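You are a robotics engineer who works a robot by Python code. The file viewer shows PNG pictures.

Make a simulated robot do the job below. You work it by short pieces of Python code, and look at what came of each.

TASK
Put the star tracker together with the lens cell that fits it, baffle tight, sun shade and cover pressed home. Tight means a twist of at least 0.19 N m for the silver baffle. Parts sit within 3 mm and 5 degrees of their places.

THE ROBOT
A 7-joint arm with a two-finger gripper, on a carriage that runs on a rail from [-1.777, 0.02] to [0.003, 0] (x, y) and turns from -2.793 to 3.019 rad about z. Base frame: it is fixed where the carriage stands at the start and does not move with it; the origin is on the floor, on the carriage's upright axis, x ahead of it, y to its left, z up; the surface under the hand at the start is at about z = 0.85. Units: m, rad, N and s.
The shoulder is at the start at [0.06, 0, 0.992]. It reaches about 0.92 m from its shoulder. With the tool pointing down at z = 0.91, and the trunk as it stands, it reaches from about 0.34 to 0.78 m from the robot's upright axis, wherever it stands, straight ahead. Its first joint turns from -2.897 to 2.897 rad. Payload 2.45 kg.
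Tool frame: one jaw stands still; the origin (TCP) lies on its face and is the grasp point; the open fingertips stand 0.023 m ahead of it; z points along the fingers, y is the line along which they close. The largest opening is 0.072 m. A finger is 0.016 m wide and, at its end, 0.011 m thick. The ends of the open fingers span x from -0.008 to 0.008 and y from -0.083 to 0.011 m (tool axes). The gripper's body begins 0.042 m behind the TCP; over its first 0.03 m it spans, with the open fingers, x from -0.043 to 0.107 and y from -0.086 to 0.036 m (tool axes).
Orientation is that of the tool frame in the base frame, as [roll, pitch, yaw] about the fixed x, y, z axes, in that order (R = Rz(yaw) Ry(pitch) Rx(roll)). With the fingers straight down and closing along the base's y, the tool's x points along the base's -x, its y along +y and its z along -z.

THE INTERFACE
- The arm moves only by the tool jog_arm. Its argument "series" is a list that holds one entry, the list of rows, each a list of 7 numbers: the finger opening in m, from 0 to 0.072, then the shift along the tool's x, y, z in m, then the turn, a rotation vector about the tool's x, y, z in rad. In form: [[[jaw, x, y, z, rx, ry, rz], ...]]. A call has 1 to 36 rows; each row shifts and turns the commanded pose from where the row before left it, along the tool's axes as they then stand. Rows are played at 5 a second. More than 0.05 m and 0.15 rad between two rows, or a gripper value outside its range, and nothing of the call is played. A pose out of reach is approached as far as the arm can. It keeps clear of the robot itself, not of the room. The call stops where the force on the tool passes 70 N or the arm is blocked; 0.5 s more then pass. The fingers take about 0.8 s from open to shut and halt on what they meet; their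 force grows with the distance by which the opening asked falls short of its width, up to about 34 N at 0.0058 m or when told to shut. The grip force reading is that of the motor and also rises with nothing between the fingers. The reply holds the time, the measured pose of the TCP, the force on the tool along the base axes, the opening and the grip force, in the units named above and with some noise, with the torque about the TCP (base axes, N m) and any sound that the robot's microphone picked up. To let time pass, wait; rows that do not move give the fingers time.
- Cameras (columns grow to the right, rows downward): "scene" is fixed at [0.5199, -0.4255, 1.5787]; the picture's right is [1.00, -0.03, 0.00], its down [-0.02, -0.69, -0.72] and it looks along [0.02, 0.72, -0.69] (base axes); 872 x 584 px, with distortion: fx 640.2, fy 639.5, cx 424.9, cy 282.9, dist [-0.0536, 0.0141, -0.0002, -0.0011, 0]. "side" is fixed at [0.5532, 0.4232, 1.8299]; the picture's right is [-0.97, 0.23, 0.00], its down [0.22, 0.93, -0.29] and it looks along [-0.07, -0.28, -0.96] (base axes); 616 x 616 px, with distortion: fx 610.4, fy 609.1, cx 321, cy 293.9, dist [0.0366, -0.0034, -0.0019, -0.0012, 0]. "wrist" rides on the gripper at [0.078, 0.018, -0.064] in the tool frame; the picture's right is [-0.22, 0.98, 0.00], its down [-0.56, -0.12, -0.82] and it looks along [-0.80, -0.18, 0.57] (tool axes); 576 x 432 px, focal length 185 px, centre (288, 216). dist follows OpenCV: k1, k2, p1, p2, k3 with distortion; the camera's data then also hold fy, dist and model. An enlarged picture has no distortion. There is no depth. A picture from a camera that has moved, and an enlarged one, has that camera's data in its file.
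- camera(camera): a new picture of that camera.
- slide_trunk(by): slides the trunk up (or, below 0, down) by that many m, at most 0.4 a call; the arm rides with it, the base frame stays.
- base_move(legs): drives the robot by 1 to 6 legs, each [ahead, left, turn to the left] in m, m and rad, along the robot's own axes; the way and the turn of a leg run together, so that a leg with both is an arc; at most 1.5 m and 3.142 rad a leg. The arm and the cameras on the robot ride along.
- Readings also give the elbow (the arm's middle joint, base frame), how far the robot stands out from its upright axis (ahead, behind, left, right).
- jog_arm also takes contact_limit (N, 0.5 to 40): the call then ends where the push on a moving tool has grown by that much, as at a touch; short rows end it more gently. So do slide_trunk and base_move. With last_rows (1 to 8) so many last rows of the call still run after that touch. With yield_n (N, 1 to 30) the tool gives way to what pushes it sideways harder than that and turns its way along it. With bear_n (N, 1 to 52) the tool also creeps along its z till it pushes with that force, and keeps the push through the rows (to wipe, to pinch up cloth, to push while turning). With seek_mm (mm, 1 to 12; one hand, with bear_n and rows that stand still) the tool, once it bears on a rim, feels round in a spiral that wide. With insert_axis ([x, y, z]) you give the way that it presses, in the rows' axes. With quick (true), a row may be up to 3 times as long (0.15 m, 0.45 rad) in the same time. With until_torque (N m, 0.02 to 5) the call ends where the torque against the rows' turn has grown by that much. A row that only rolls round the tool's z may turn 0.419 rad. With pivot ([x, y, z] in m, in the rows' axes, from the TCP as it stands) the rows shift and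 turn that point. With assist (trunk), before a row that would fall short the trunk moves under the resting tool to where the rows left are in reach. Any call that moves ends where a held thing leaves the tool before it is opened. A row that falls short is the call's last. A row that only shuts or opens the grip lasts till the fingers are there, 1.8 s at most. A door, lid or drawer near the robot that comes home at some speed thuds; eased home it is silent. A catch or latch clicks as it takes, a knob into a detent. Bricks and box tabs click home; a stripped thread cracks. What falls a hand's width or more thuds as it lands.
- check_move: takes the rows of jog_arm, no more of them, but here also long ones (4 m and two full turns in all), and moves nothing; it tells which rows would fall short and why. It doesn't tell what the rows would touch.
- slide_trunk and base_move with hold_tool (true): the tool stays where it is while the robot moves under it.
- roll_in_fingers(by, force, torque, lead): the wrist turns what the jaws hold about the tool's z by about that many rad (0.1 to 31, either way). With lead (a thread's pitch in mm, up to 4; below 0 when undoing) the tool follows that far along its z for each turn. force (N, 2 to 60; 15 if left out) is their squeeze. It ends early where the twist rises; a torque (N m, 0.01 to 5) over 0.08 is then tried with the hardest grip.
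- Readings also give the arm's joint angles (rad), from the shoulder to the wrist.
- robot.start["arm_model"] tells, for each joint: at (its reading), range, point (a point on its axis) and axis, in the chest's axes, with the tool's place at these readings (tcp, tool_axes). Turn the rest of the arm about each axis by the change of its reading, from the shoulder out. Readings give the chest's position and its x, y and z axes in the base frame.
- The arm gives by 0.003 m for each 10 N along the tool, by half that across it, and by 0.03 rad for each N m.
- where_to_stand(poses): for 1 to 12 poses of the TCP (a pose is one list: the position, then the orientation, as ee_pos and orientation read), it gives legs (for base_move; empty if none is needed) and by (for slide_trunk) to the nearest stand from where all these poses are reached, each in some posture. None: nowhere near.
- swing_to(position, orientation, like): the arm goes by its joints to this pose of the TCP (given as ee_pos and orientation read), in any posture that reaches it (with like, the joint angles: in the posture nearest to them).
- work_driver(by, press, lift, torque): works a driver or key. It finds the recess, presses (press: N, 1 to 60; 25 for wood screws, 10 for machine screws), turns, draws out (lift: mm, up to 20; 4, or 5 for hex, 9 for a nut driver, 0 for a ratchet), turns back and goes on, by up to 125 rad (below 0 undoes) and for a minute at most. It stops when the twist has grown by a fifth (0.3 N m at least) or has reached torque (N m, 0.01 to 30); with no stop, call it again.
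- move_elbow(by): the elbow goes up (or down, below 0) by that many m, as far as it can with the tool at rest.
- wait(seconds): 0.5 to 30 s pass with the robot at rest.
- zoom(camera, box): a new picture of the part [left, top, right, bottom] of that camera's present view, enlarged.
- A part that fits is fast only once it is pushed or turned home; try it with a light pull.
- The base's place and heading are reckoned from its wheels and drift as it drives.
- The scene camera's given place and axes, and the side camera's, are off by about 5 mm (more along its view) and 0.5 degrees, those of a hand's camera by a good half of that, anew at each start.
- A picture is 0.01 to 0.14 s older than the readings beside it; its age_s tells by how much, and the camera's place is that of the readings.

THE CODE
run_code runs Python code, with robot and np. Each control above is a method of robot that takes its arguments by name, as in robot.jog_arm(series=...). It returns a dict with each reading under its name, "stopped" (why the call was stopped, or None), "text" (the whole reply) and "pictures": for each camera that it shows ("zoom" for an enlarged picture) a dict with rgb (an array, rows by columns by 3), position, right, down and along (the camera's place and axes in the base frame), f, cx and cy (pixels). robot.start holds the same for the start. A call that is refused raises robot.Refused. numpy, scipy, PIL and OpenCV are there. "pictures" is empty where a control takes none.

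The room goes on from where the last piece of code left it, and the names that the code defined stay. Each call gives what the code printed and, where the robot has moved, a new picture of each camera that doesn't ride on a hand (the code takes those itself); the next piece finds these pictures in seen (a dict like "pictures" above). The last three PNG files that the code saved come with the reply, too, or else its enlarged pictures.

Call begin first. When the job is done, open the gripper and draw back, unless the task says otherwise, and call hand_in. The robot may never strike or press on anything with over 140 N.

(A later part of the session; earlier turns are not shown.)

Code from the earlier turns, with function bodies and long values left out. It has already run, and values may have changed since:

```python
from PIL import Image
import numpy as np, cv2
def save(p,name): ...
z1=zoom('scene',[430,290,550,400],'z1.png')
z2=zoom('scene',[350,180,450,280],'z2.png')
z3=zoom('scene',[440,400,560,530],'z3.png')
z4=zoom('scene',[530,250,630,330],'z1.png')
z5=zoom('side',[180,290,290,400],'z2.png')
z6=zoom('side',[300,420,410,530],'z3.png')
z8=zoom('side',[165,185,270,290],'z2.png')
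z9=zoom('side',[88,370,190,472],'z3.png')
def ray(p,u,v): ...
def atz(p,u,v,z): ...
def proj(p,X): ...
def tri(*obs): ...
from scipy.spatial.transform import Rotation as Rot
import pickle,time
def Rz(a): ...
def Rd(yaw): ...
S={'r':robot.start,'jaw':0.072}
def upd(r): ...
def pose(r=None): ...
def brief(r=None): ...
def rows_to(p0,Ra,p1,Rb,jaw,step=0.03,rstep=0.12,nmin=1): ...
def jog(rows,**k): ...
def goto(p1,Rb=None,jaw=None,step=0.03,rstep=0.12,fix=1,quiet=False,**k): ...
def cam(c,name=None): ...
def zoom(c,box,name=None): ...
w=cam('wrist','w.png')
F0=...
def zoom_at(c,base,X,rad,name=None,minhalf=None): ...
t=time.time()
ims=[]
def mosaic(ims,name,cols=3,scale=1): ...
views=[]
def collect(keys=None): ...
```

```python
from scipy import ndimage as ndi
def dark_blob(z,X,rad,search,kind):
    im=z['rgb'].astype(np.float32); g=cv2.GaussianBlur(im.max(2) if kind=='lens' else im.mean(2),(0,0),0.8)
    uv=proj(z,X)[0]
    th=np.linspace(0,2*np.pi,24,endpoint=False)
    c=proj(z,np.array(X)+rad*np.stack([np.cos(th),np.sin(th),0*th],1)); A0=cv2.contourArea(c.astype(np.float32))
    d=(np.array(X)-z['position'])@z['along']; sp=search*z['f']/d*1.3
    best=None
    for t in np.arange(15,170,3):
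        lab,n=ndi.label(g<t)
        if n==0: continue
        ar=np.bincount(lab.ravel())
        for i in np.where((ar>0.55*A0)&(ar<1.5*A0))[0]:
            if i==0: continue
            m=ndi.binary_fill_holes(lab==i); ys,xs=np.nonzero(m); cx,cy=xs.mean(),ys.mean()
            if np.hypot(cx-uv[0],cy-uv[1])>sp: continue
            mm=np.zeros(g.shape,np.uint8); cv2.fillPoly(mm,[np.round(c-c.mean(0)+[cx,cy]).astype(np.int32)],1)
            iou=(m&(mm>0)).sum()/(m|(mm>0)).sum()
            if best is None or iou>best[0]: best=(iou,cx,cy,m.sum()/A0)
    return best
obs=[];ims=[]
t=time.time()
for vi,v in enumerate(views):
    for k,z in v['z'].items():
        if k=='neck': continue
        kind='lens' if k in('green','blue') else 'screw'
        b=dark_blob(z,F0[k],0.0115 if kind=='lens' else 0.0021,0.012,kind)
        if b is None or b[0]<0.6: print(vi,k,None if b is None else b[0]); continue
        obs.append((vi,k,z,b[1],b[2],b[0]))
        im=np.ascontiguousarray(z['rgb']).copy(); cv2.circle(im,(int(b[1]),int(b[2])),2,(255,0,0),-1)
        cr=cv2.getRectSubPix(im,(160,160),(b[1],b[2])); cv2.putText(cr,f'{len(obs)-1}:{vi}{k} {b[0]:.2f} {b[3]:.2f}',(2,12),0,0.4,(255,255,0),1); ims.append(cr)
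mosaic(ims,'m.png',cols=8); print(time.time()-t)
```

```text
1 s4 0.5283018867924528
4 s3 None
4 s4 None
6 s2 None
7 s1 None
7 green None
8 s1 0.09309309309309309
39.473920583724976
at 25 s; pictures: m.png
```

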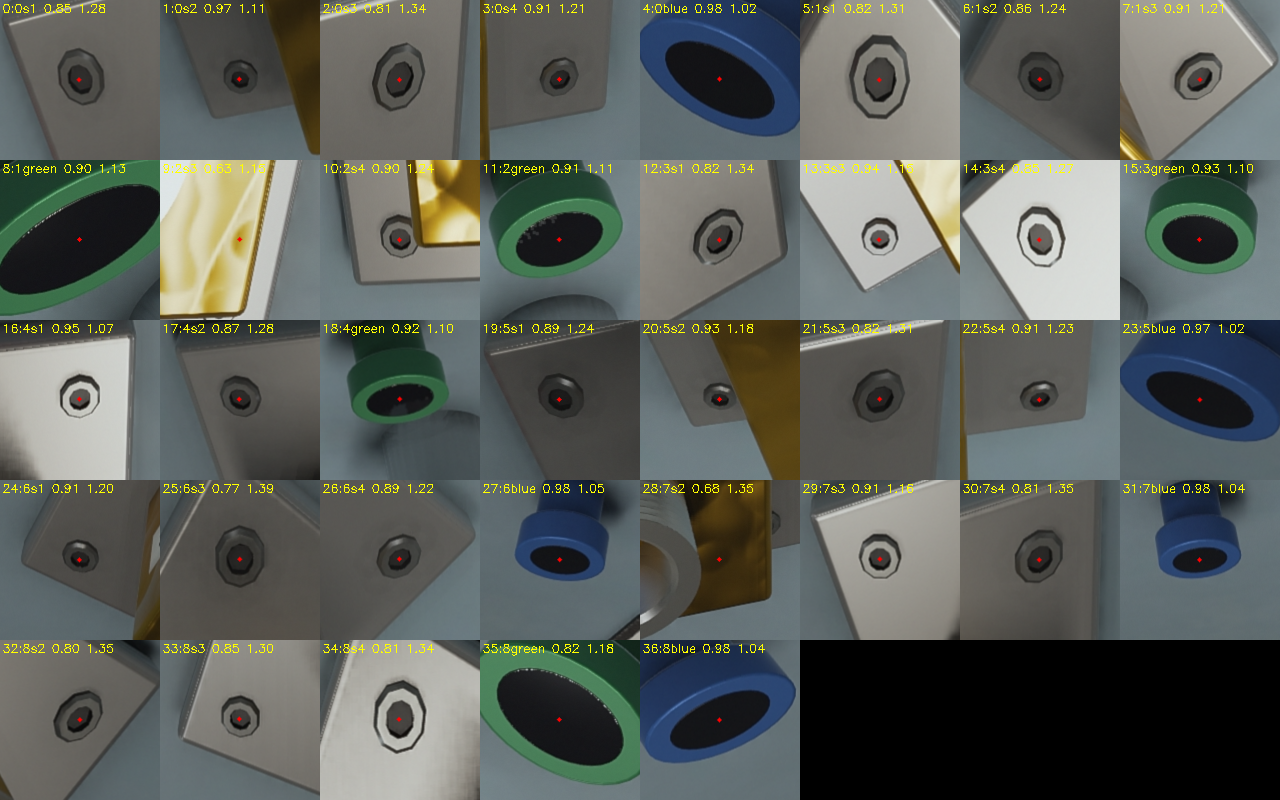

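```python
from scipy.optimize import least_squares
def camR(p): return np.stack([p['right'],p['down'],p['along']],1)
for v in views:
    p,R=v['pose']; print(R.T@(v['w']['position']-p), (R.T@camR(v['w']))[:,2],(R.T@camR(v['w']))[:,0])
good=[o for i,o in enumerate(obs) if i not in (9,28)]
keys=['s1','s2','s3','s4','green','blue']
def corr(p,c):
    Rc=camR(p); U,_,Vt=np.linalg.svd(Rc); Rc=U@Vt
    q=dict(p); q['position']=np.array(p['position'])+Rc@c[:3]; Rn=Rc@Rot.from_rotvec(c[3:6]).as_matrix()
    q['right'],q['down'],q['along']=Rn.T
    return q
th24=np.linspace(0,2*np.pi,48,endpoint=False)
def circ(X,r,n=48):
    th=np.linspace(0,2*np.pi,n,endpoint=False); return np.array(X)+r*np.stack([np.cos(th),np.sin(th),0*th],1)
def cent(c):
    x,y=c[:,0],c[:,1];x1,y1=np.roll(x,-1),np.roll(y,-1);cr=x*y1-x1*y;A=cr.sum()/2
    return np.array([((x+x1)*cr).sum(),((y+y1)*cr).sum()])/(6*A)
def res(x,sp=0.0004,sr=0.001,raw=False):
    c=x[:6];P=dict(zip(keys,x[6:24].reshape(6,3)));dv=x[24:].reshape(-1,6);out=[]
    for vi,k,z,u,v,_ in good:
        q=corr(z,c+dv[vi]); uv=cent(proj(q,circ(P[k],0.0115))) if k in('green','blue') else proj(q,P[k])[0]
        out+=list((uv-[u,v])/(1.0 if raw else 1.0))
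    if raw: return np.array(out).reshape(-1,2)
    return np.concatenate([out,(dv/[sp,sp,sp,sr,sr,sr]).ravel(),c/[.003,.003,.003,.006,.006,.006]])
x0=np.concatenate([np.zeros(6),np.array([F0[k] for k in keys]).ravel(),np.zeros(6*len(views))])
sol=least_squares(res,x0,x_scale=0.001)
x=sol.x;print('mount',x[:6]);print(dict(zip(keys,x[6:24].reshape(6,3))));print(x[24:].reshape(-1,6)*1000);print(np.sqrt((res(x,raw=True)**2).mean()))
cov=np.linalg.inv(sol.jac.T@sol.jac);print(np.sqrt(np.diag(cov))[:24]*1000)
```

```text
[ 0.0783  0.0171 -0.0654] [-0.7992 -0.1784  0.5739] [-0.2189  0.9758 -0.0015]
[ 0.0792  0.0172 -0.0632] [-0.801  -0.1772  0.5719] [-0.215   0.9766  0.0016]
[ 0.077   0.0178 -0.0649] [-0.7969 -0.1779  0.5774] [-0.2183  0.9759 -0.0006]
[ 0.0782  0.0164 -0.0648] [-0.7989 -0.1781  0.5744] [-0.2173  0.9761  0.0005]
[ 0.0787  0.0181 -0.0664] [-0.7985 -0.1799  0.5744] [-0.2193  0.9756  0.0008]
[ 0.0777  0.0171 -0.0662] [-0.799  -0.1784  0.5742] [-0.2173  0.9761  0.0008]
[ 0.078   0.0153 -0.0657] [-0.8001 -0.1795  0.5725] [-0.2169  0.9761  0.0029]
[ 0.0781  0.0177 -0.065 ] [-0.7981 -0.1787  0.5754] [-0.2169  0.9762  0.0023]
[ 0.0781  0.0167 -0.0654] [-0.7998 -0.1761  0.5739] [-0.2158  0.9764 -0.001 ]
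mount [-0.0011  0.0029  0.004  -0.0034  0.0052 -0.0022]
{'s1': array([0.5963, 0.1349, 0.8693]), 's2': array([0.6823, 0.1342, 0.869 ]), 's3': array([0.5973, 0.2508, 0.8691]), 's4': array([0.6833, 0.2502, 0.8692]), 'green': array([0.5215, 0.383 , 0.8894]), 'blue': array([ 0.6404, -0.0581,  0.889 ])}
[[-0.3469  0.0168  0.0182 -0.1067 -0.1521 -0.8618]
 [-0.4118  0.5216 -0.3352 -0.5383 -0.2005  0.0486]
 [-0.4991 -0.0314 -0.0006  0.0779 -0.8662 -0.347 ]
 [ 0.3775  0.1294  0.0743 -0.3597  0.6431  0.2528]
 [ 0.0877  0.138   0.1417 -0.2648  0.1887  0.0107]
 [ 0.1829  0.0689 -0.4101 -0.0219 -0.0187 -0.1856]
 [ 0.7477 -0.5993  0.0779  1.4161  1.0786  0.9479]
 [-0.3269 -0.0426 -0.0536 -0.2584 -0.2081 -0.3581]
 [ 0.1697 -0.1499  0.5583 -0.0385 -0.3191  0.4302]]
0.3221101866968279
[0.5344 2.482  1.8098 1.5594 3.0351 2.1971 0.3494 0.3853 3.1574 0.4025
 0.4236 3.1602 0.2723 0.2754 3.1617 0.3301 0.3147 3.1668 0.8484 0.9197
 3.1653 1.0021 1.2621 3.1676]
at 25 s; pictures: none, as the robot has not moved
```

```python
v=views[-1]
for k,z in v['z'].items(): print(z['position'],z['along'],z['pose'][0])
r=robot.camera(camera='wrist'); print(r.keys(), r['text'])
P=[]
for i in range(8):
    r=upd(robot.wait(seconds=0.5)); w=cam('wrist'); print(r['ee_pos'],r['orientation'],r['joint angles'],w['position'],w['along'])
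```

```text
[0.7341 0.2806 1.1137] [-0.7566 -0.3165 -0.5722] [0.6605 0.2493 1.0485]
[0.7341 0.2806 1.1137] [-0.7566 -0.3165 -0.5722] [0.6605 0.2493 1.0485]
[0.7341 0.2806 1.1137] [-0.7566 -0.3165 -0.5722] [0.6605 0.2493 1.0485]
[0.7341 0.2806 1.1137] [-0.7566 -0.3165 -0.5722] [0.6605 0.2493 1.0485]
[0.7341 0.2806 1.1137] [-0.7566 -0.3165 -0.5722] [0.6605 0.2493 1.0485]
[0.7341 0.2806 1.1137] [-0.7566 -0.3165 -0.5722] [0.6605 0.2493 1.0485]
[0.7341 0.2806 1.1137] [-0.7566 -0.3165 -0.5722] [0.6605 0.2493 1.0485]
dict_keys(['stopped', 'text', 'taken', 'pictures']) taken
[0.6606, 0.2494, 1.0485] [-3.141, 0.002, 0.613] [-0.668, 0.901, -0.717, 0.894, -0.026, 1.812, 2.089] [0.7343 0.2806 1.1136] [-0.7566 -0.3162 -0.5723]
[0.6605, 0.2494, 1.0485] [-3.141, 0.002, 0.613] [-0.668, 0.901, -0.717, 0.894, -0.026, 1.812, 2.089] [0.7343 0.2806 1.1137] [-0.7566 -0.3162 -0.5723]
[0.6605, 0.2494, 1.0485] [-3.141, 0.002, 0.613] [-0.668, 0.901, -0.717, 0.894, -0.026, 1.812, 2.089] [0.7342 0.2806 1.1136] [-0.7566 -0.3162 -0.5723]
[0.6605, 0.2494, 1.0485] [-3.141, 0.002, 0.613] [-0.668, 0.901, -0.717, 0.894, -0.026, 1.812, 2.089] [0.7342 0.2806 1.1137] [-0.7566 -0.3162 -0.5723]
[0.6605, 0.2494, 1.0485] [-3.141, 0.002, 0.613] [-0.668, 0.901, -0.717, 0.894, -0.026, 1.812, 2.089] [0.7342 0.2806 1.1137] [-0.7566 -0.3162 -0.5723]
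[0.6605, 0.2494, 1.0485] [-3.141, 0.002, 0.613] [-0.668, 0.901, -0.717, 0.894, -0.026, 1.812, 2.089] [0.7342 0.2806 1.1137] [-0.7566 -0.3162 -0.5723]
[0.6605, 0.2494, 1.0485] [-3.141, 0.002, 0.613] [-0.668, 0.901, -0.717, 0.894, -0.026, 1.812, 2.089] [0.7342 0.2806 1.1137] [-0.7566 -0.3162 -0.5723]
[0.6605, 0.2494, 1.0485] [-3.141, 0.002, 0.613] [-0.668, 0.901, -0.717, 0.894, -0.026, 1.812, 2.089] [0.7342 0.2806 1.1137] [-0.7566 -0.3162 -0.5723]
at 29 s; pictures: scene, side
```

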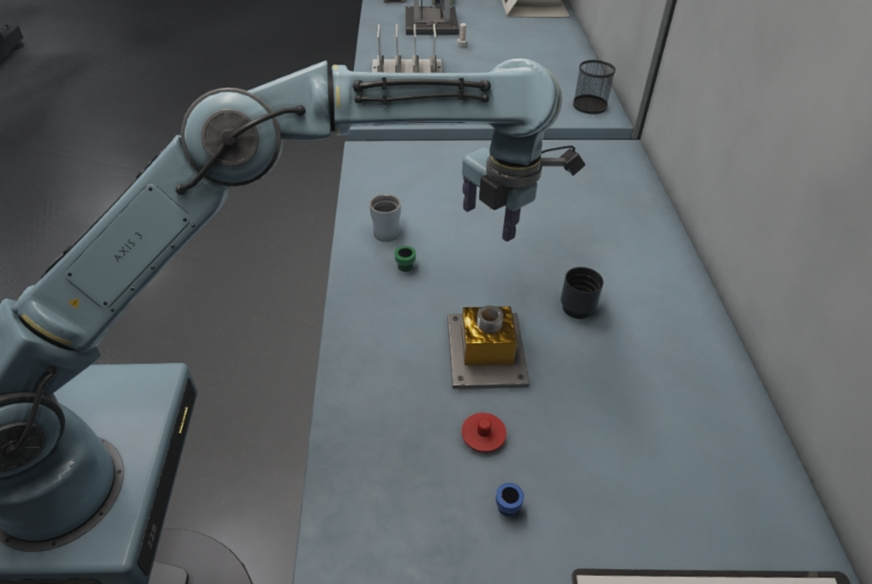

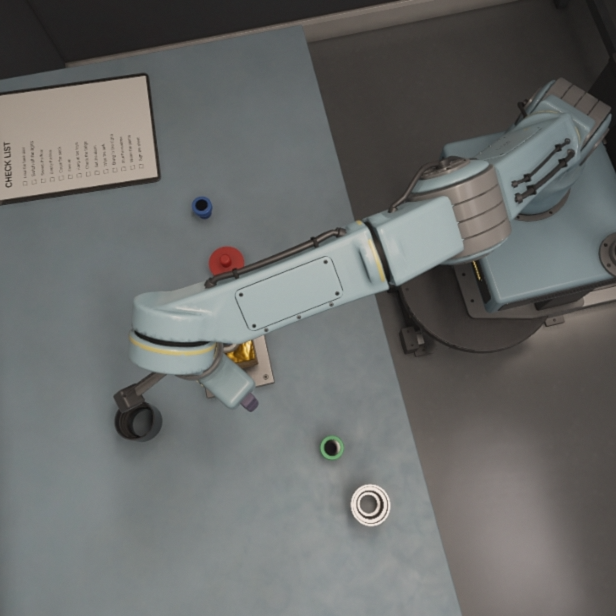

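```python
def res2(x,mode):
    c=x[:6];P=dict(zip(keys,x[6:24].reshape(6,3)));out=[]
    for vi,k,z,u,v,_ in good:
        if mode=='ee':
            p,R=views[vi]['pose']; z=dict(z); z['position']=p+R@np.array([0.0782,0.0171,-0.065]); Rc=R@RC0; z['right'],z['down'],z['along']=Rc.T
        q=corr(z,c); uv=cent(proj(q,circ(P[k],0.0115))) if k in('green','blue') else proj(q,P[k])[0]
        out+=list((uv-[u,v]))
    return np.concatenate([out,c/[.003,.003,.003,.006,.006,.006]])
RC0=Rot.from_matrix([v['pose'][1].T@camR(v['w']) for v in views]).mean().as_matrix()
for mode in('cam','ee'):
    s=least_squares(res2,x0[:24],x_scale=0.001,args=(mode,))
    print(mode,np.sqrt((s.fun[:-6]**2).mean()),s.x[:6]);print(s.x[6:].reshape(6,3))
    for vi in range(len(views)): print(vi,np.array([s.fun[2*i:2*i+2] for i,o in enumerate(good) if o[0]==vi]).round(1).tolist())
```

```text
cam 2.1997430395945017 [-0.0012  0.005   0.0041 -0.0007  0.0068 -0.0033]
[[ 0.5965  0.1352  0.8716]
 [ 0.6823  0.1346  0.8707]
 [ 0.5974  0.2504  0.8717]
 [ 0.683   0.25    0.8717]
 [ 0.5213  0.3825  0.891 ]
 [ 0.6411 -0.0568  0.891 ]]
0 [[-2.9, -1.2], [-1.6, -1.2], [-4.7, -0.5], [-1.8, 0.4], [-1.1, 1.0]]
1 [[-2.0, 0.5], [-2.8, 1.2], [-1.2, 2.7], [1.4, 0.6]]
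2 [[-4.3, -0.9], [-2.1, -0.9]]
3 [[2.7, 1.2], [3.1, 0.4], [3.0, 0.1], [2.1, 1.1]]
4 [[-0.7, 3.1], [-0.0, 1.2], [0.4, 1.3]]
5 [[-0.5, -0.3], [0.2, -0.6], [0.7, -0.2], [1.5, 1.8], [-1.4, 1.4]]
6 [[3.9, -4.5], [5.8, -4.2], [5.4, -3.7], [3.5, -3.5]]
7 [[-2.0, 1.7], [-2.6, 0.5], [-0.1, 1.6]]
8 [[-1.8, -0.4], [1.7, 1.6], [1.1, 1.5], [0.9, -2.2], [-1.5, -0.9]]
ee 2.026709830909652 [-0.0021  0.0086 -0.0008 -0.0056  0.0117 -0.008 ]
[[ 0.5969  0.1346  0.8755]
 [ 0.6832  0.1348  0.8752]
 [ 0.5969  0.2509  0.8755]
 [ 0.6834  0.2509  0.8755]
 [ 0.5197  0.3837  0.8964]
 [ 0.6428 -0.0589  0.8955]]
0 [[2.3, -0.3], [2.1, -0.4], [2.1, 1.4], [1.3, 2.3], [0.6, -1.3]]
1 [[-3.0, -1.1], [-0.2, -1.0], [-2.3, -3.1], [-0.2, -1.8]]
2 [[1.8, -1.3], [-1.2, 0.4]]
3 [[-1.3, 1.6], [0.3, 0.2], [0.2, -0.3], [-0.6, 1.0]]
4 [[1.1, -1.1], [-0.5, -1.5], [-0.1, 2.5]]
5 [[1.4, 3.2], [1.8, 1.9], [2.7, 3.5], [1.7, 3.7], [-0.7, 3.0]]
6 [[-2.6, -1.3], [-4.5, 0.5], [-3.9, 0.3], [-1.4, -1.8]]
7 [[-1.9, -4.6], [-0.9, -5.9], [-0.5, -3.6]]
8 [[-0.1, 1.1], [2.2, 1.6], [2.6, 1.7], [0.7, -0.4], [1.2, 1.2]]
at 29 s; pictures: none, as the robot has not moved
```

```python
goto([0.56,0.20,1.04],Rd(-60),fix=0)
goto([0.51,0.20,1.00],Rd(0),fix=0)
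goto([0.51,0.20,0.905],Rd(0))
r=jog([[0.072,0,0,0.002,0,0,0]]*20,contact_limit=2.5); print(r['text'])
r=upd(robot.wait(seconds=0.6)); brief()
touch_w=cam('wrist','w.png')
```

```text
t 31.9 p [0.5607 0.1984 1.0399] rpy [ -0.15   0.11 -59.74] F [-0.7, 0.3, -0.1] T [-0.01, 0.01, 0.01] w 0.0721 g 0.2 stop None
t 34.0 p [0.5112 0.2    1.0006] rpy [-0.09 -0.46  0.15] F [-0.2, -0.7, 0.3] T [0.01, 0.01, -0.01] w 0.0721 g 0.0 stop None
t 35.6 p [0.5104 0.1997 0.9045] rpy [-0.03  0.17  0.09] F [0.4, 0.2, -0.6] T [-0.02, -0.01, 0.03] w 0.0721 g 0.0 stop None
clock: 39.6
ee_pos: [0.5107, 0.1997, 0.8734]
orientation: [-3.141, -0.001, 3.142]
contact_force: [-0.4, 0.0, 0.2]
torque: [0.01, 0.01, 0.01]
gripper_width: 0.0721
grasp_force: 0.1
joint angles: [-0.489, 0.641, -0.098, 1.876, -0.089, 0.733, 0.138]
elbow: [0.3019, 0.1254, 1.2939]
joints allow a turn about the tool's z of: [4.887, -3.84]
trunk travel left (down, up): [-0.475, 0.115]
robot x, y, heading: [0.0019, 0.0012, 0.002]
stands out: [0.571, 1.989, 0.256, 0.218]
chest position: [0.0007, 0.0005, 0.9924]
chest axes: [[1.0, 0.0, 0.0], [0.0, 1.0, 0.0], [0.0, 0.0, 1.0]]
stopped in row 18: the force on the tool changed by as much as was asked; the commanded pose now lies on the row's line, as far along as the tool got
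t 40.2 p [0.5107 0.1997 0.8734] rpy [-0.03  0.06  0.02] F [-0.2, 0.0, 0.3] T [0.01, 0.0, -0.02] w 0.0721 g 0.0 stop None
at 40 s; pictures: scene, side, w.png
```

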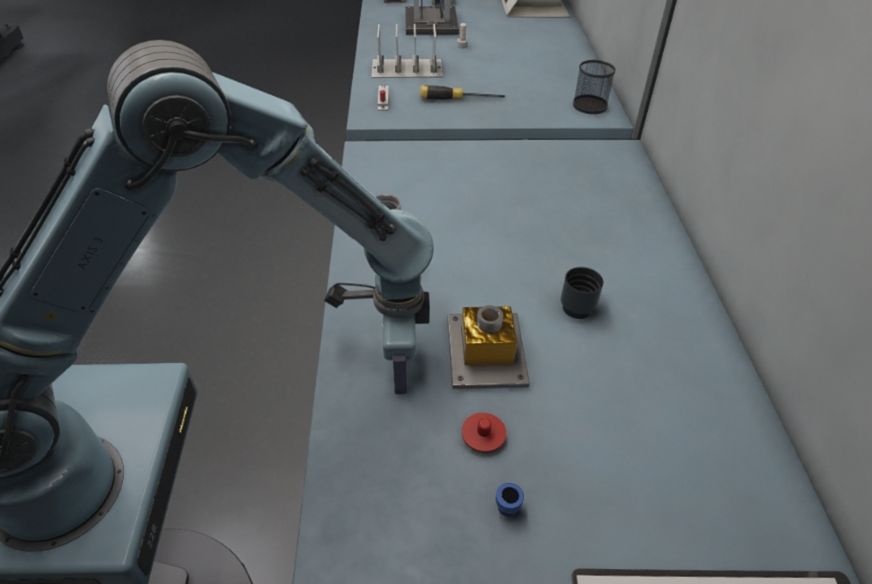

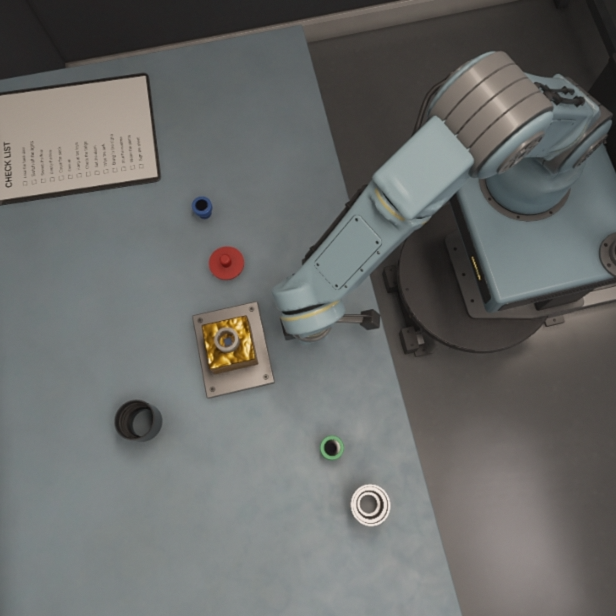

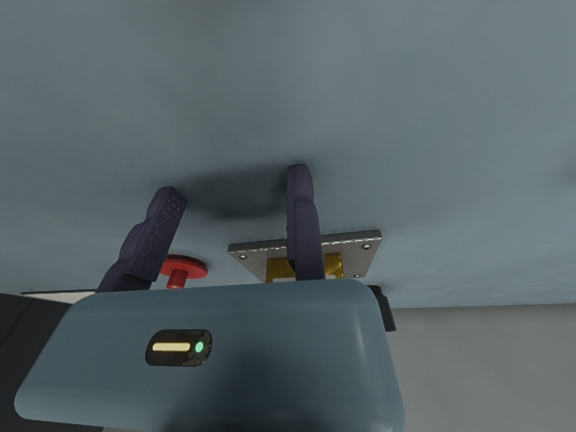

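```python
for i in range(2):
    jog([[0.072,0,0,0.0007,0,0,0]]+[[0.072,0,0,0,0,0,0]]*3); brief()
F0.update(dict(zip(keys,x[6:24].reshape(6,3).tolist())))
jog([[0.072,0,0,-0.01,0,0,0]]); brief()
d=collect(['s1','s3','s4']); 
lowplate=zoom('wrist',[215,200,395,300],'z1.png')
goto([0.51,0.20,0.99],Rd(0),fix=0)
goto([0.47,0.33,0.99],Rd(20),fix=0)
goto([0.46,0.36,0.94],Rd(20))
w=cam('wrist','w.png')
```

```text
t 41.1 p [0.5108 0.1997 0.8734] rpy [-0.03  0.06  0.02] F [-1.0, 0.1, 2.5] T [0.0, -0.01, -0.03] w 0.0721 g 0.0 stop None
t 42.0 p [0.5106 0.1995 0.8734] rpy [-0.09 -0.23  0.03] F [2.3, 2.7, 6.1] T [-0.01, 0.01, -0.05] w 0.0716 g 0.1 stop None
t 42.6 p [0.5101 0.1989 0.8815] rpy [ 0.09  0.06 -0.03] F [-0.5, -0.1, 0.5] T [0.0, 0.03, -0.03] w 0.0717 g 0.1 stop None
t 43.9 p [0.5091 0.1981 0.9898] rpy [ 0.09 -0.06  0.03] F [0.4, 0.2, 0.5] T [0.01, 0.01, 0.02] w 0.0717 g 0.0 stop None
t 45.4 p [0.4734 0.3323 0.9893] rpy [-0.38  0.   20.2 ] F [-0.4, -1.4, 0.3] T [0.0, 0.01, 0.0] w 0.0717 g 0.0 stop None
t 46.7 p [0.4588 0.36   0.94  ] rpy [-0.26  0.   20.09] F [-0.4, 0.2, -0.6] T [0.0, 0.04, 0.01] w 0.0717 g 0.1 stop None
at 47 s; pictures: scene, side, z1.png, w.png
```

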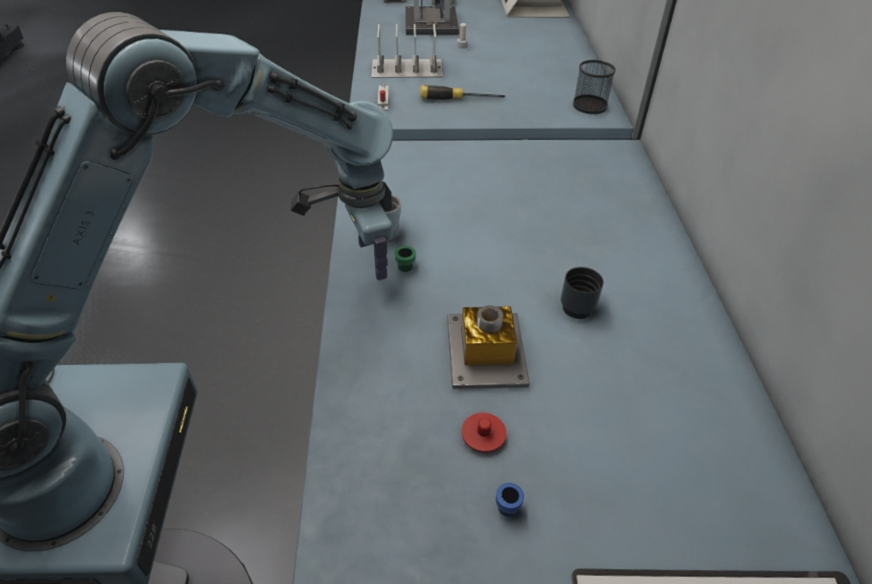

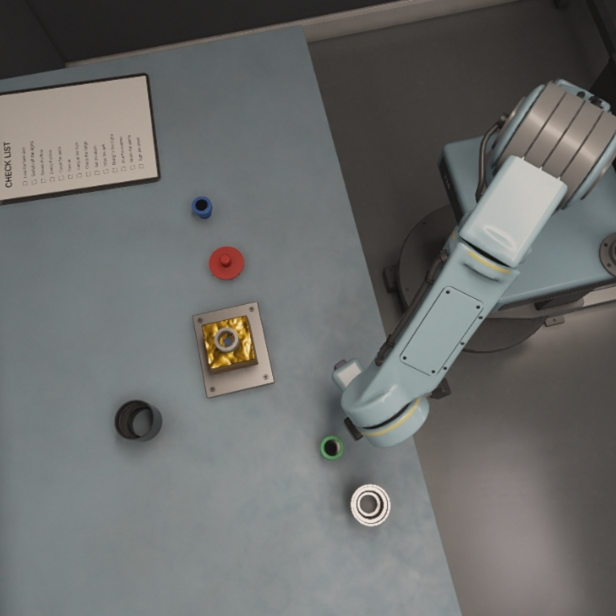

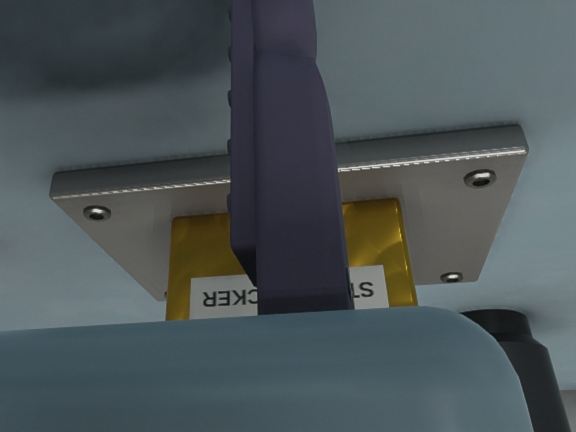

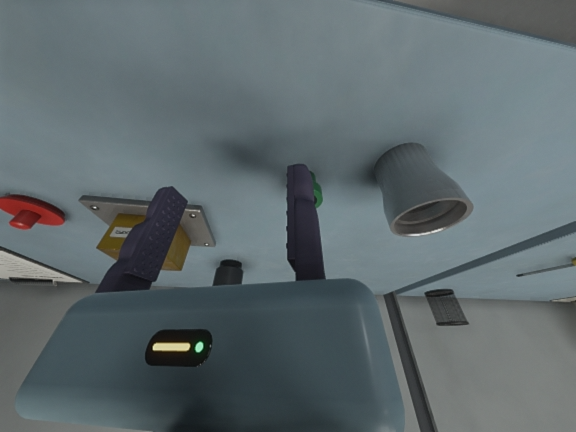

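```python
bz1=zoom('wrist',[350,130,500,243],'z1.png')
goto([0.44,0.385,0.93],Rd(20))
d=collect(['green','s1','s3','s4'])
gz1=d['z']['green']; save(gz1,'z2.png'); save(d['w'],'w.png')
```

```text
t 48.3 p [0.4393 0.3849 0.9325] rpy [-0.21  0.06 20.14] F [-0.1, 0.7, -0.1] T [0.0, 0.02, 0.03] w 0.0717 g 0.0 stop None
at 48 s; pictures: scene, side, z1.png, z2.png, w.png
```

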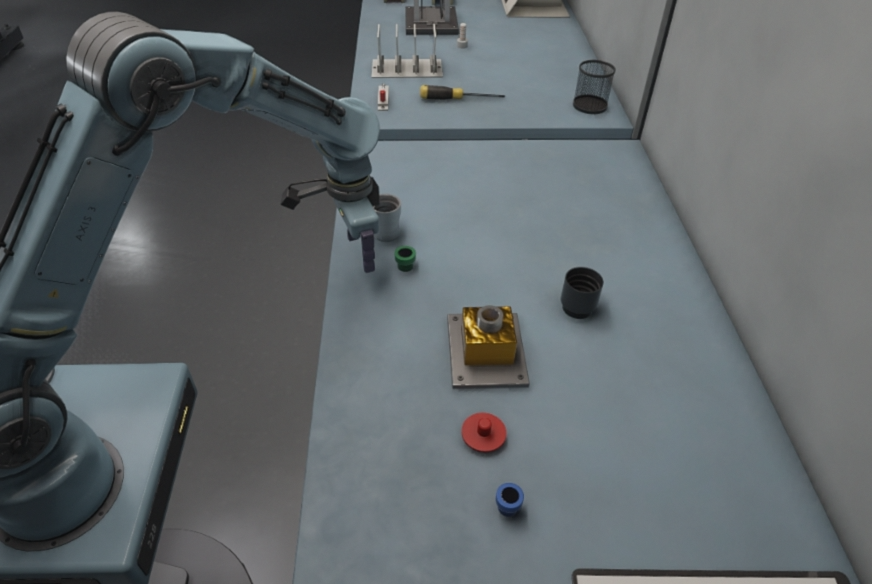

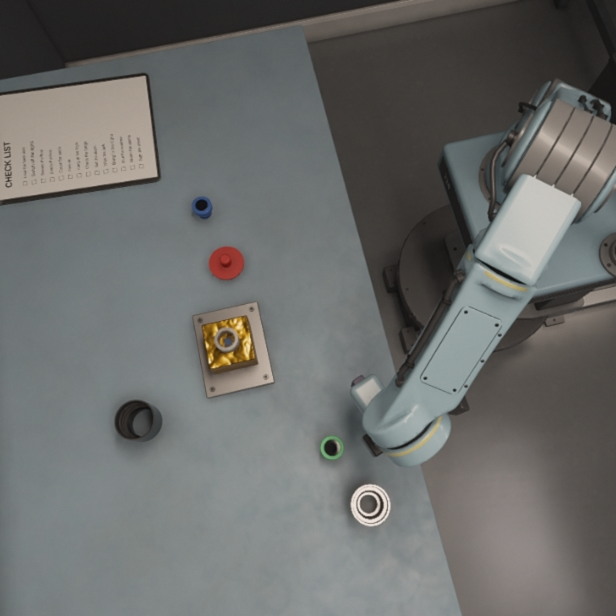

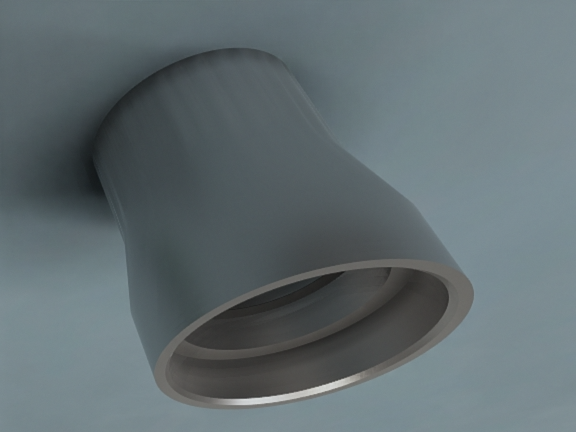

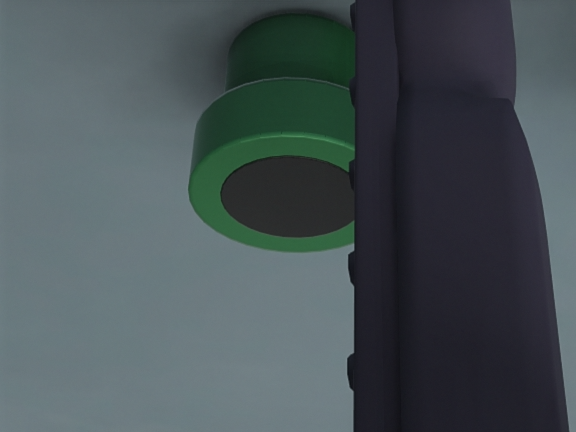

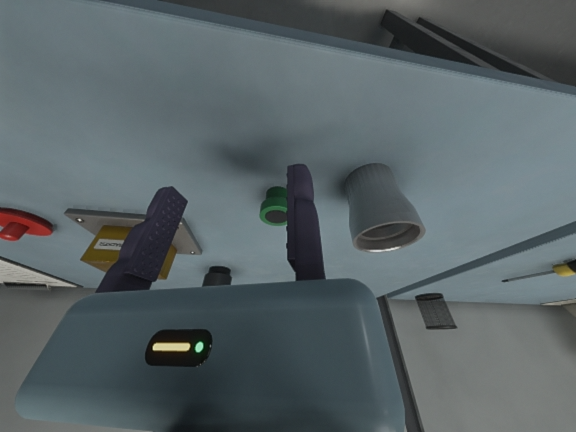

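```python
def goto(p1,Rb=None,jaw=None,step=0.03,rstep=0.12,fix=2,quiet=False,tol=0.0005,**k):
    if jaw is not None: S['jaw']=jaw
    p0,Ra=pose(); p1=np.array(p1,float)
    if Rb is None: Rb=S.get('R',Ra)
    S['R']=Rb
    Z=[[S['jaw'],0,0,0,0,0,0]]
    rows=rows_to(p0,Ra,p1,Rb,S['jaw'],step,rstep)+Z*3
    for i in range(0,len(rows),36):
        r=jog(rows[i:i+36],**k)
        if r['stopped']: 
            print(r['text']);return r
    for j in range(fix):
        p0,Ra=pose()
        if np.linalg.norm(p0-p1)<tol and Rot.from_matrix(Ra.T@Rb).magnitude()<0.004: break
        r=jog(rows_to(p0,Ra,p1,Rb,S['jaw'],step,rstep)+Z*3,**k)
        if r['stopped']: 
            print(r['text']);return r
    if not quiet: brief(r)
    return r
goto([0.445,0.41,0.945],Rd(15))
d=collect(['green','s1','s3','s4']); gz1=d['z']['green']; save(gz1,'z1.png')
goto([0.47,0.33,1.0],Rd(10),fix=0)
goto([0.56,0.0,1.0],Rd(0),fix=0)
goto([0.575,-0.012,0.94],Rd(0))
d=collect(['blue','s1','s2','s3']); bz=d['z']['blue']; save(bz,'z2.png'); save(d['w'],'w.png')
```

```text
t 50.0 p [0.4449 0.4097 0.9447] rpy [ 0.15  0.   14.87] F [0.7, 0.5, 0.1] T [0.08, -0.01, -0.01] w 0.0717 g 0.0 stop None
t 51.5 p [0.4719 0.3276 1.0023] rpy [-0.15  0.   10.06] F [0.1, 0.3, 0.1] T [0.01, 0.01, -0.03] w 0.0717 g 0.1 stop None
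t 54.6 p [0.5579 0.0004 0.9983] rpy [-0.09  0.   -0.15] F [-0.1, 0.2, -0.7] T [-0.04, 0.0, -0.04] w 0.0717 g 0.0 stop None
t 57.7 p [ 0.573  -0.0128  0.9399] rpy [ 0.44 -0.06  0.21] F [-0.7, -0.3, 0.1] T [0.0, -0.04, 0.01] w 0.0717 g 0.1 stop None
at 58 s; pictures: scene, side, z1.png, z2.png, w.png
```

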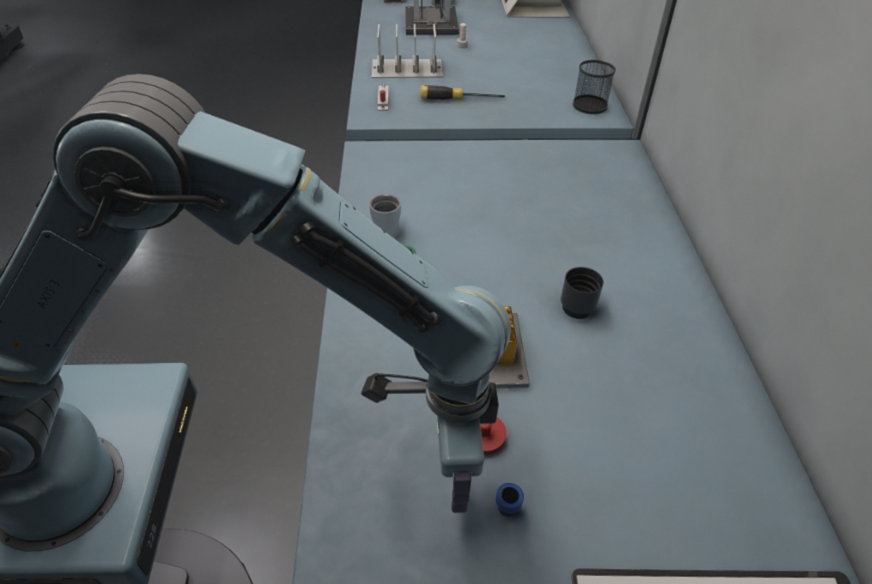

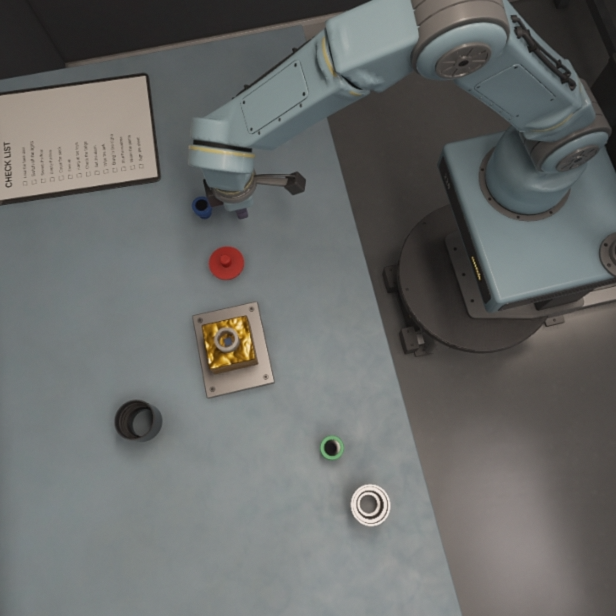

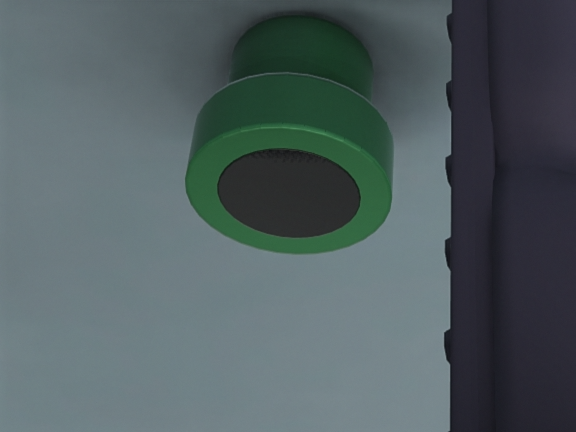

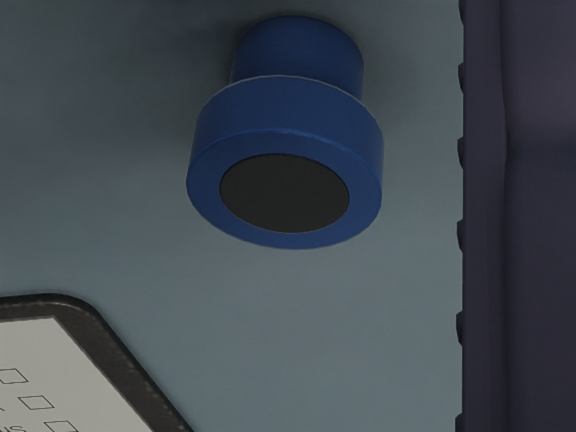

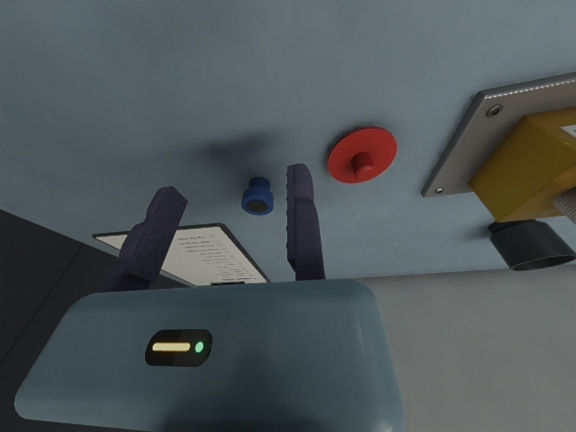

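```python
cz=zoom('wrist',[310,115,420,197],'z1.png')
def dark_blob2(z,X,rad,search,kind):
    uv=proj(z,X)[0]; c=proj(z,circ(X,rad)); ext=np.ptp(c,axis=0).max()
    d=(np.array(X)-z['position'])@z['along']; h=int(ext*0.7+search*z['f']/d*1.3)
    x0,y0=max(0,int(uv[0])-h),max(0,int(uv[1])-h)
    q=dict(z); q['rgb']=z['rgb'][y0:int(uv[1])+h,x0:int(uv[0])+h]; q['cx']=z['cx']-x0; q['cy']=z['cy']-y0
    if q['rgb'].size==0: return None
    b=dark_blob(q,X,rad,search,kind)
    return None if b is None else (b[0],b[1]+x0,b[2]+y0,b[3])
new=[];ims=[]
F1={k:np.array(F0[k])-[0,0,0.005] for k in keys}
cands=[(vi,k,z,F1) for vi in range(9,len(views)) for k,z in views[vi]['z'].items()]
Ff={'s1':[0.5937,0.1324,0.8547],'s2':[0.6797,0.1323,0.8544],'s3':[0.5939,0.2486,0.8536],'s4':[0.6799,0.2486,0.8536],'green':[0.5174,0.3816,0.8732],'blue':[0.6387,-0.0603,0.8761]}
cands+=[('scene',k,z,Ff) for k,z in [('s1',z1),('s2',z1),('s3',z1),('green',z2),('blue',z3)]]+[('side',k,z,Ff) for k,z in [('s1',z5),('s2',z5),('s3',z5),('s4',z5),('green',z6),('blue',z8)]]
for vi,k,z,FF in cands:
    kind='lens' if k in('green','blue') else 'screw'
    b=dark_blob2(z,FF[k],0.012 if kind=='lens' else 0.0023,0.013,kind)
    if b is None or b[0]<0.6: print(vi,k,b); continue
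    new.append((vi,k,z,b[1],b[2],b[0]))
    im=np.ascontiguousarray(z['rgb']).copy(); cv2.circle(im,(int(b[1]),int(b[2])),2,(255,0,0),-1)
    cr=cv2.getRectSubPix(im,(160,160),(b[1],b[2])); cv2.putText(cr,f'{len(new)-1}:{vi}{k} {b[0]:.2f}',(2,12),0,0.4,(255,255,0),1); ims.append(cr)
mosaic(ims,'m.png',cols=8)
```

```text
10 s3 (np.float64(0.43915343915343913), np.float64(275.2), np.float64(155.8111111111111), np.float64(0.5667118076196384))
10 green None
11 s3 (np.float64(0.14098360655737704), np.float64(357.9371428571428), np.float64(183.85142857142858), np.float64(1.1667584710808794))
at 58 s; pictures: z1.png, m.png
```

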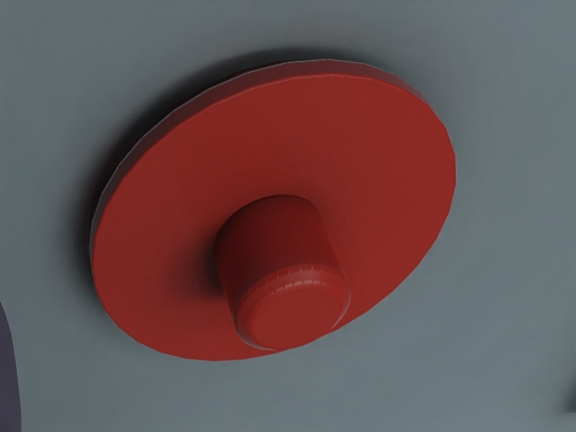

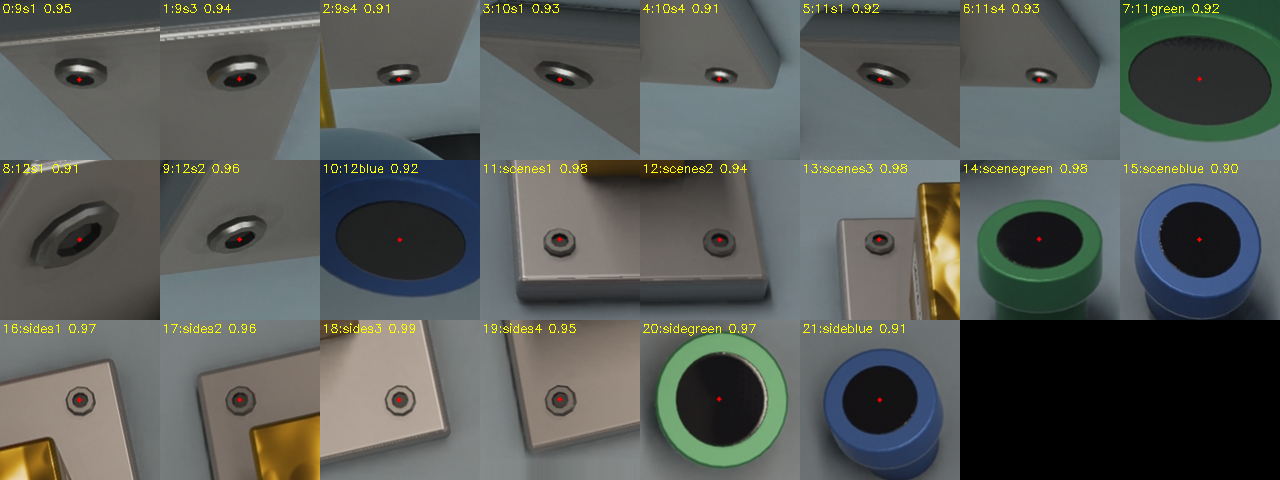

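```python
OFF0=np.mean([v['pose'][1].T@(v['w']['position']-v['pose'][0]) for v in views],0)
RC0=Rot.from_matrix([v['pose'][1].T@camR(v['w']) for v in views]).mean().as_matrix()
print(OFF0)
def avgcam(z,ps=None,wt=0.5):
    p,R=ps or z['pose']; q=dict(z)
    q['position']=wt*(p+R@OFF0)+(1-wt)*np.array(z['position'])
    Rc=Rot.from_matrix([R@RC0,camR(z)]).mean(weights=[wt,1-wt]).as_matrix(); q['right'],q['down'],q['along']=Rc.T
    return q
allo=[(vi,k,(avgcam(z,views[vi]['pose']) if isinstance(vi,int) else z),u,v) for vi,k,z,u,v,_ in good+new]
NV=len(views)
def res3(x,raw=False,sp=0.0003,sr=0.0008):
    c=x[:6];P=dict(zip(keys,x[6:24].reshape(6,3)));cf={'scene':x[24:30],'side':x[30:36]};dv=x[36:].reshape(-1,6);out=[]
    for vi,k,z,u,v in allo:
        q=corr(z,c+dv[vi] if isinstance(vi,int) else cf[vi]); uv=cent(proj(q,circ(P[k],0.0118))) if k in('green','blue') else proj(q,P[k])[0]
        out+=list((uv-[u,v])/0.6)
    if raw: return np.array(out).reshape(-1,2)*0.6
    zs=np.array([P[k][2] for k in keys[:4]])
    return np.concatenate([out,(dv/[sp,sp,sp,sr,sr,sr]).ravel(),c/[.003,.003,.003,.006,.006,.006],x[24:36]/np.tile([.005,.005,.01,.009,.009,.009],2),(zs-zs.mean())/0.0001,[(P['green'][2]-P['blue'][2])/0.001]])
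x0=np.concatenate([x[:24],np.zeros(12+6*NV)])
sol=least_squares(res3,x0,x_scale=0.001); xb=sol.x
print('mount',xb[:6]);print(dict(zip(keys,xb[6:24].reshape(6,3))));print(xb[24:36]);print(xb[36:].reshape(-1,6)*1000);print(np.sqrt((res3(xb,raw=True)**2).mean()))
cov=np.linalg.inv(sol.jac.T@sol.jac);print(np.sqrt(np.diag(cov))[:36]*1000)
PB=dict(zip(keys,xb[6:24].reshape(6,3)))
def vcam(vi,z): return corr(avgcam(z,views[vi]['pose']),xb[:6]+xb[36:].reshape(-1,6)[vi])
def silr(q,u,v,c):
    o,d=ray(q,u,v); t=-((o[:2]-c[:2])@d[:2])/(d[:2]@d[:2]); X=o+t*d; return np.linalg.norm(X[:2]-c[:2]),X[2]
def hitcyl(q,u,v,c,r,far=False):
    o,d=ray(q,u,v); a=d[:2]@d[:2]; b=2*(o[:2]-c[:2])@d[:2]; cc=((o[:2]-c[:2])**2).sum()-r*r
    t=(-b+(1 if far else -1)*np.sqrt(b*b-4*a*cc))/(2*a); return (o+t*d)[2]
qg=vcam(11,gz1); qb=vcam(12,bz)
print('green barrel',silr(qg,231,68,PB['green']),silr(qg,373,80,PB['green']),'head',silr(qg,190,152,PB['green']),silr(qg,393,160,PB['green']))
print('blue barrel',silr(qb,232,68,PB['blue']),silr(qb,363,80,PB['blue']),'head',silr(qb,192,148,PB['blue']),silr(qb,383,165,PB['blue']))
```

```text
[ 0.0781  0.0173 -0.0652]
mount [-0.0006  0.0002  0.0054 -0.0041  0.0024 -0.0013]
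{'s1': array([0.5962, 0.1349, 0.8658]), 's2': array([0.6823, 0.134 , 0.8658]), 's3': array([0.5975, 0.251 , 0.8658]), 's4': array([0.6836, 0.2501, 0.8658]), 'green': array([0.5218, 0.3839, 0.8861]), 'blue': array([ 0.6397, -0.0585,  0.8858])}
[-0.0003 -0.0052 -0.0072  0.0053  0.0123  0.0012  0.0043 -0.004  -0.0085
 -0.0026  0.002   0.0042]
[[-0.244   0.059   0.0162 -0.2709 -0.5175  0.1491]
 [-0.5831  0.1337 -0.3158 -0.0449  0.3603 -1.1252]
 [-0.3307 -0.1793  0.0732  0.36   -0.9666 -0.1028]
 [ 0.0502 -0.013   0.1528 -0.2522  0.0996 -0.0554]
 [ 0.2842  0.1005 -0.1228 -0.342   0.5557  0.3866]
 [ 0.2982  0.3802 -0.4267 -0.5904 -0.1603  0.2045]
 [ 0.0479 -0.3113  0.411   0.9226  0.1991  0.5373]
 [-0.213  -0.2777 -0.1247  0.3701  0.0024 -0.4586]
 [ 0.0727 -0.0491  0.3843 -0.213   0.2311  0.9706]
 [ 0.2252  0.1458 -0.117  -0.2298  0.2473 -0.6129]
 [-0.0793 -0.2929 -0.1394  0.4885 -0.3769  0.5424]
 [ 0.213   0.3435 -0.0721 -0.1812  0.0892  0.1398]
 [ 0.2525 -0.0373  0.3345 -0.0895  0.2799 -0.5984]]
0.24745741735245524
[0.1895 2.1867 1.5385 0.7074 0.7993 0.6364 0.1373 0.1379 2.6716 0.1622
 0.1606 2.676  0.1296 0.1233 2.6739 0.1383 0.1401 2.675  0.2297 0.2064
 2.6776 0.2919 0.2905 2.6764 2.0035 3.0731 2.2185 2.8054 1.9726 2.1119
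 3.7696 2.8024 2.7775 2.7025 3.7721 1.4601]
green barrel (np.float64(0.01313529334338298), np.float64(0.8587636492685526)) (np.float64(0.01352885650479217), np.float64(0.8570839329580029)) head (np.float64(0.017778008368285907), np.float64(0.8808727791126888)) (np.float64(0.017934918960341356), np.float64(0.8771295022821525))
blue barrel (np.float64(0.011797614722951133), np.float64(0.8592378620123043)) (np.float64(0.012080602845574067), np.float64(0.8578307217231946)) head (np.float64(0.01625131992925021), np.float64(0.879567065850651)) (np.float64(0.016536718611430433), np.float64(0.8781634332321884))
at 58 s; pictures: none, as the robot has not moved
```

```python
CS={'scene':xb[24:30],'side':xb[30:36]}
q1,q2,q3,q4=[corr(z,CS['scene']) for z in (z1,z2,z3,z4)]; q5,q6,q8,q9=[corr(z,CS['side']) for z in (z5,z6,z8,z9)]
print('green bottom',hitcyl(qg,298,15,PB['green'],0.0125),'head under',hitcyl(qg,290,73,PB['green'],0.0178),'top',hitcyl(qg,288,127,PB['green'],0.0178))
print('blue bottom',hitcyl(qb,295,15,PB['blue'],0.011),'head under',hitcyl(qb,285,76,PB['blue'],0.0164),'top',hitcyl(qb,282,131,PB['blue'],0.0164))
print('neck',tri((q1,435,130),(q5,258,273)))
print('baffle',tri((q2,350,136),(q6,395,476)))
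print('cover knob',tri((q3,367,101),(q8,349,430)))
print('cover disc',tri((q3,364,141),(q8,360,455)))
print('shade',tri((q4,466,217),(q9,280,301)))
print('box',tri((q1,309,281),(q5,372,143)),tri((q1,577,277),(q5,123,198)),tri((q1,292,91),(q5,420,383)),tri((q1,545,87),(q5,169,441)))
print('centre of screws',np.mean([PB[k] for k in keys[:4]],0))
def overlay(q,circles,scale=2,box=None):
    im=cv2.resize(np.ascontiguousarray(q['rgb']),None,fx=scale,fy=scale,interpolation=cv2.INTER_CUBIC)
    for i,(X,r) in enumerate(circles):
        uv=(proj(q,circ(X,r,40))+0.5)*scale-0.5
        for a in uv: cv2.circle(im,(int(round(a[0])),int(round(a[1]))),1,[(255,0,0),(0,255,0),(255,255,0),(0,255,255),(255,0,255)][i%5],-1)
    if box is not None: im=im[int(box[1]*scale):int(box[3]*scale),int(box[0]*scale):int(box[2]*scale)]
    return im
N=tri((q1,435,130),(q5,258,273))[0]
ims=[]
for q in [q1,q5]+[vcam(i,views[i]['z']['neck']) for i in (0,1,2,8)]:
    uv=proj(q,N)[0]; 
    im=overlay(q,[(N,0.018),(N,0.0122),(N,0.0136)],scale=2); ims.append(cv2.getRectSubPix(im,(640,640),tuple(uv*2)))
mosaic(ims,'m.png',cols=3)
```

```text
green bottom 0.8543058167748144 head under 0.8742082768029483 top 0.8862806923859303
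blue bottom 0.8538014309543853 head under 0.8738904666736501 top 0.8857597318002614
neck (array([0.6396, 0.1923, 0.9331]), [np.float64(4.3927320130039666e-05), np.float64(4.3927320130068255e-05)])
baffle (array([0.4887, 0.4749, 0.9215]), [np.float64(0.0004259219348551387), np.float64(0.0004259219348550387)])
cover knob (array([0.6205, 0.045 , 0.8844]), [np.float64(5.930344772712355e-05), np.float64(5.9303447727265186e-05)])
cover disc (array([0.6208, 0.045 , 0.8635]), [np.float64(0.00038549233280138446), np.float64(0.0003854923328015236)])
shade (array([0.796 , 0.2768, 0.9169]), [np.float64(5.4196253055821355e-05), np.float64(5.419625305577769e-05)])
box (array([0.6037, 0.158 , 0.9125]), [np.float64(0.0002686413614845353), np.float64(0.00026864136148418164)]) (array([0.6746, 0.1571, 0.9126]), [np.float64(0.00037143871757725676), np.float64(0.0003714387175773419)]) (array([0.6048, 0.2279, 0.9125]), [np.float64(0.00032492733616958325), np.float64(0.0003249273361694923)]) (array([0.6752, 0.2273, 0.9125]), [np.float64(0.0007373640458662598), np.float64(0.0007373640458665309)])
centre of screws [0.6399 0.1925 0.8658]
at 58 s; pictures: m.png
```

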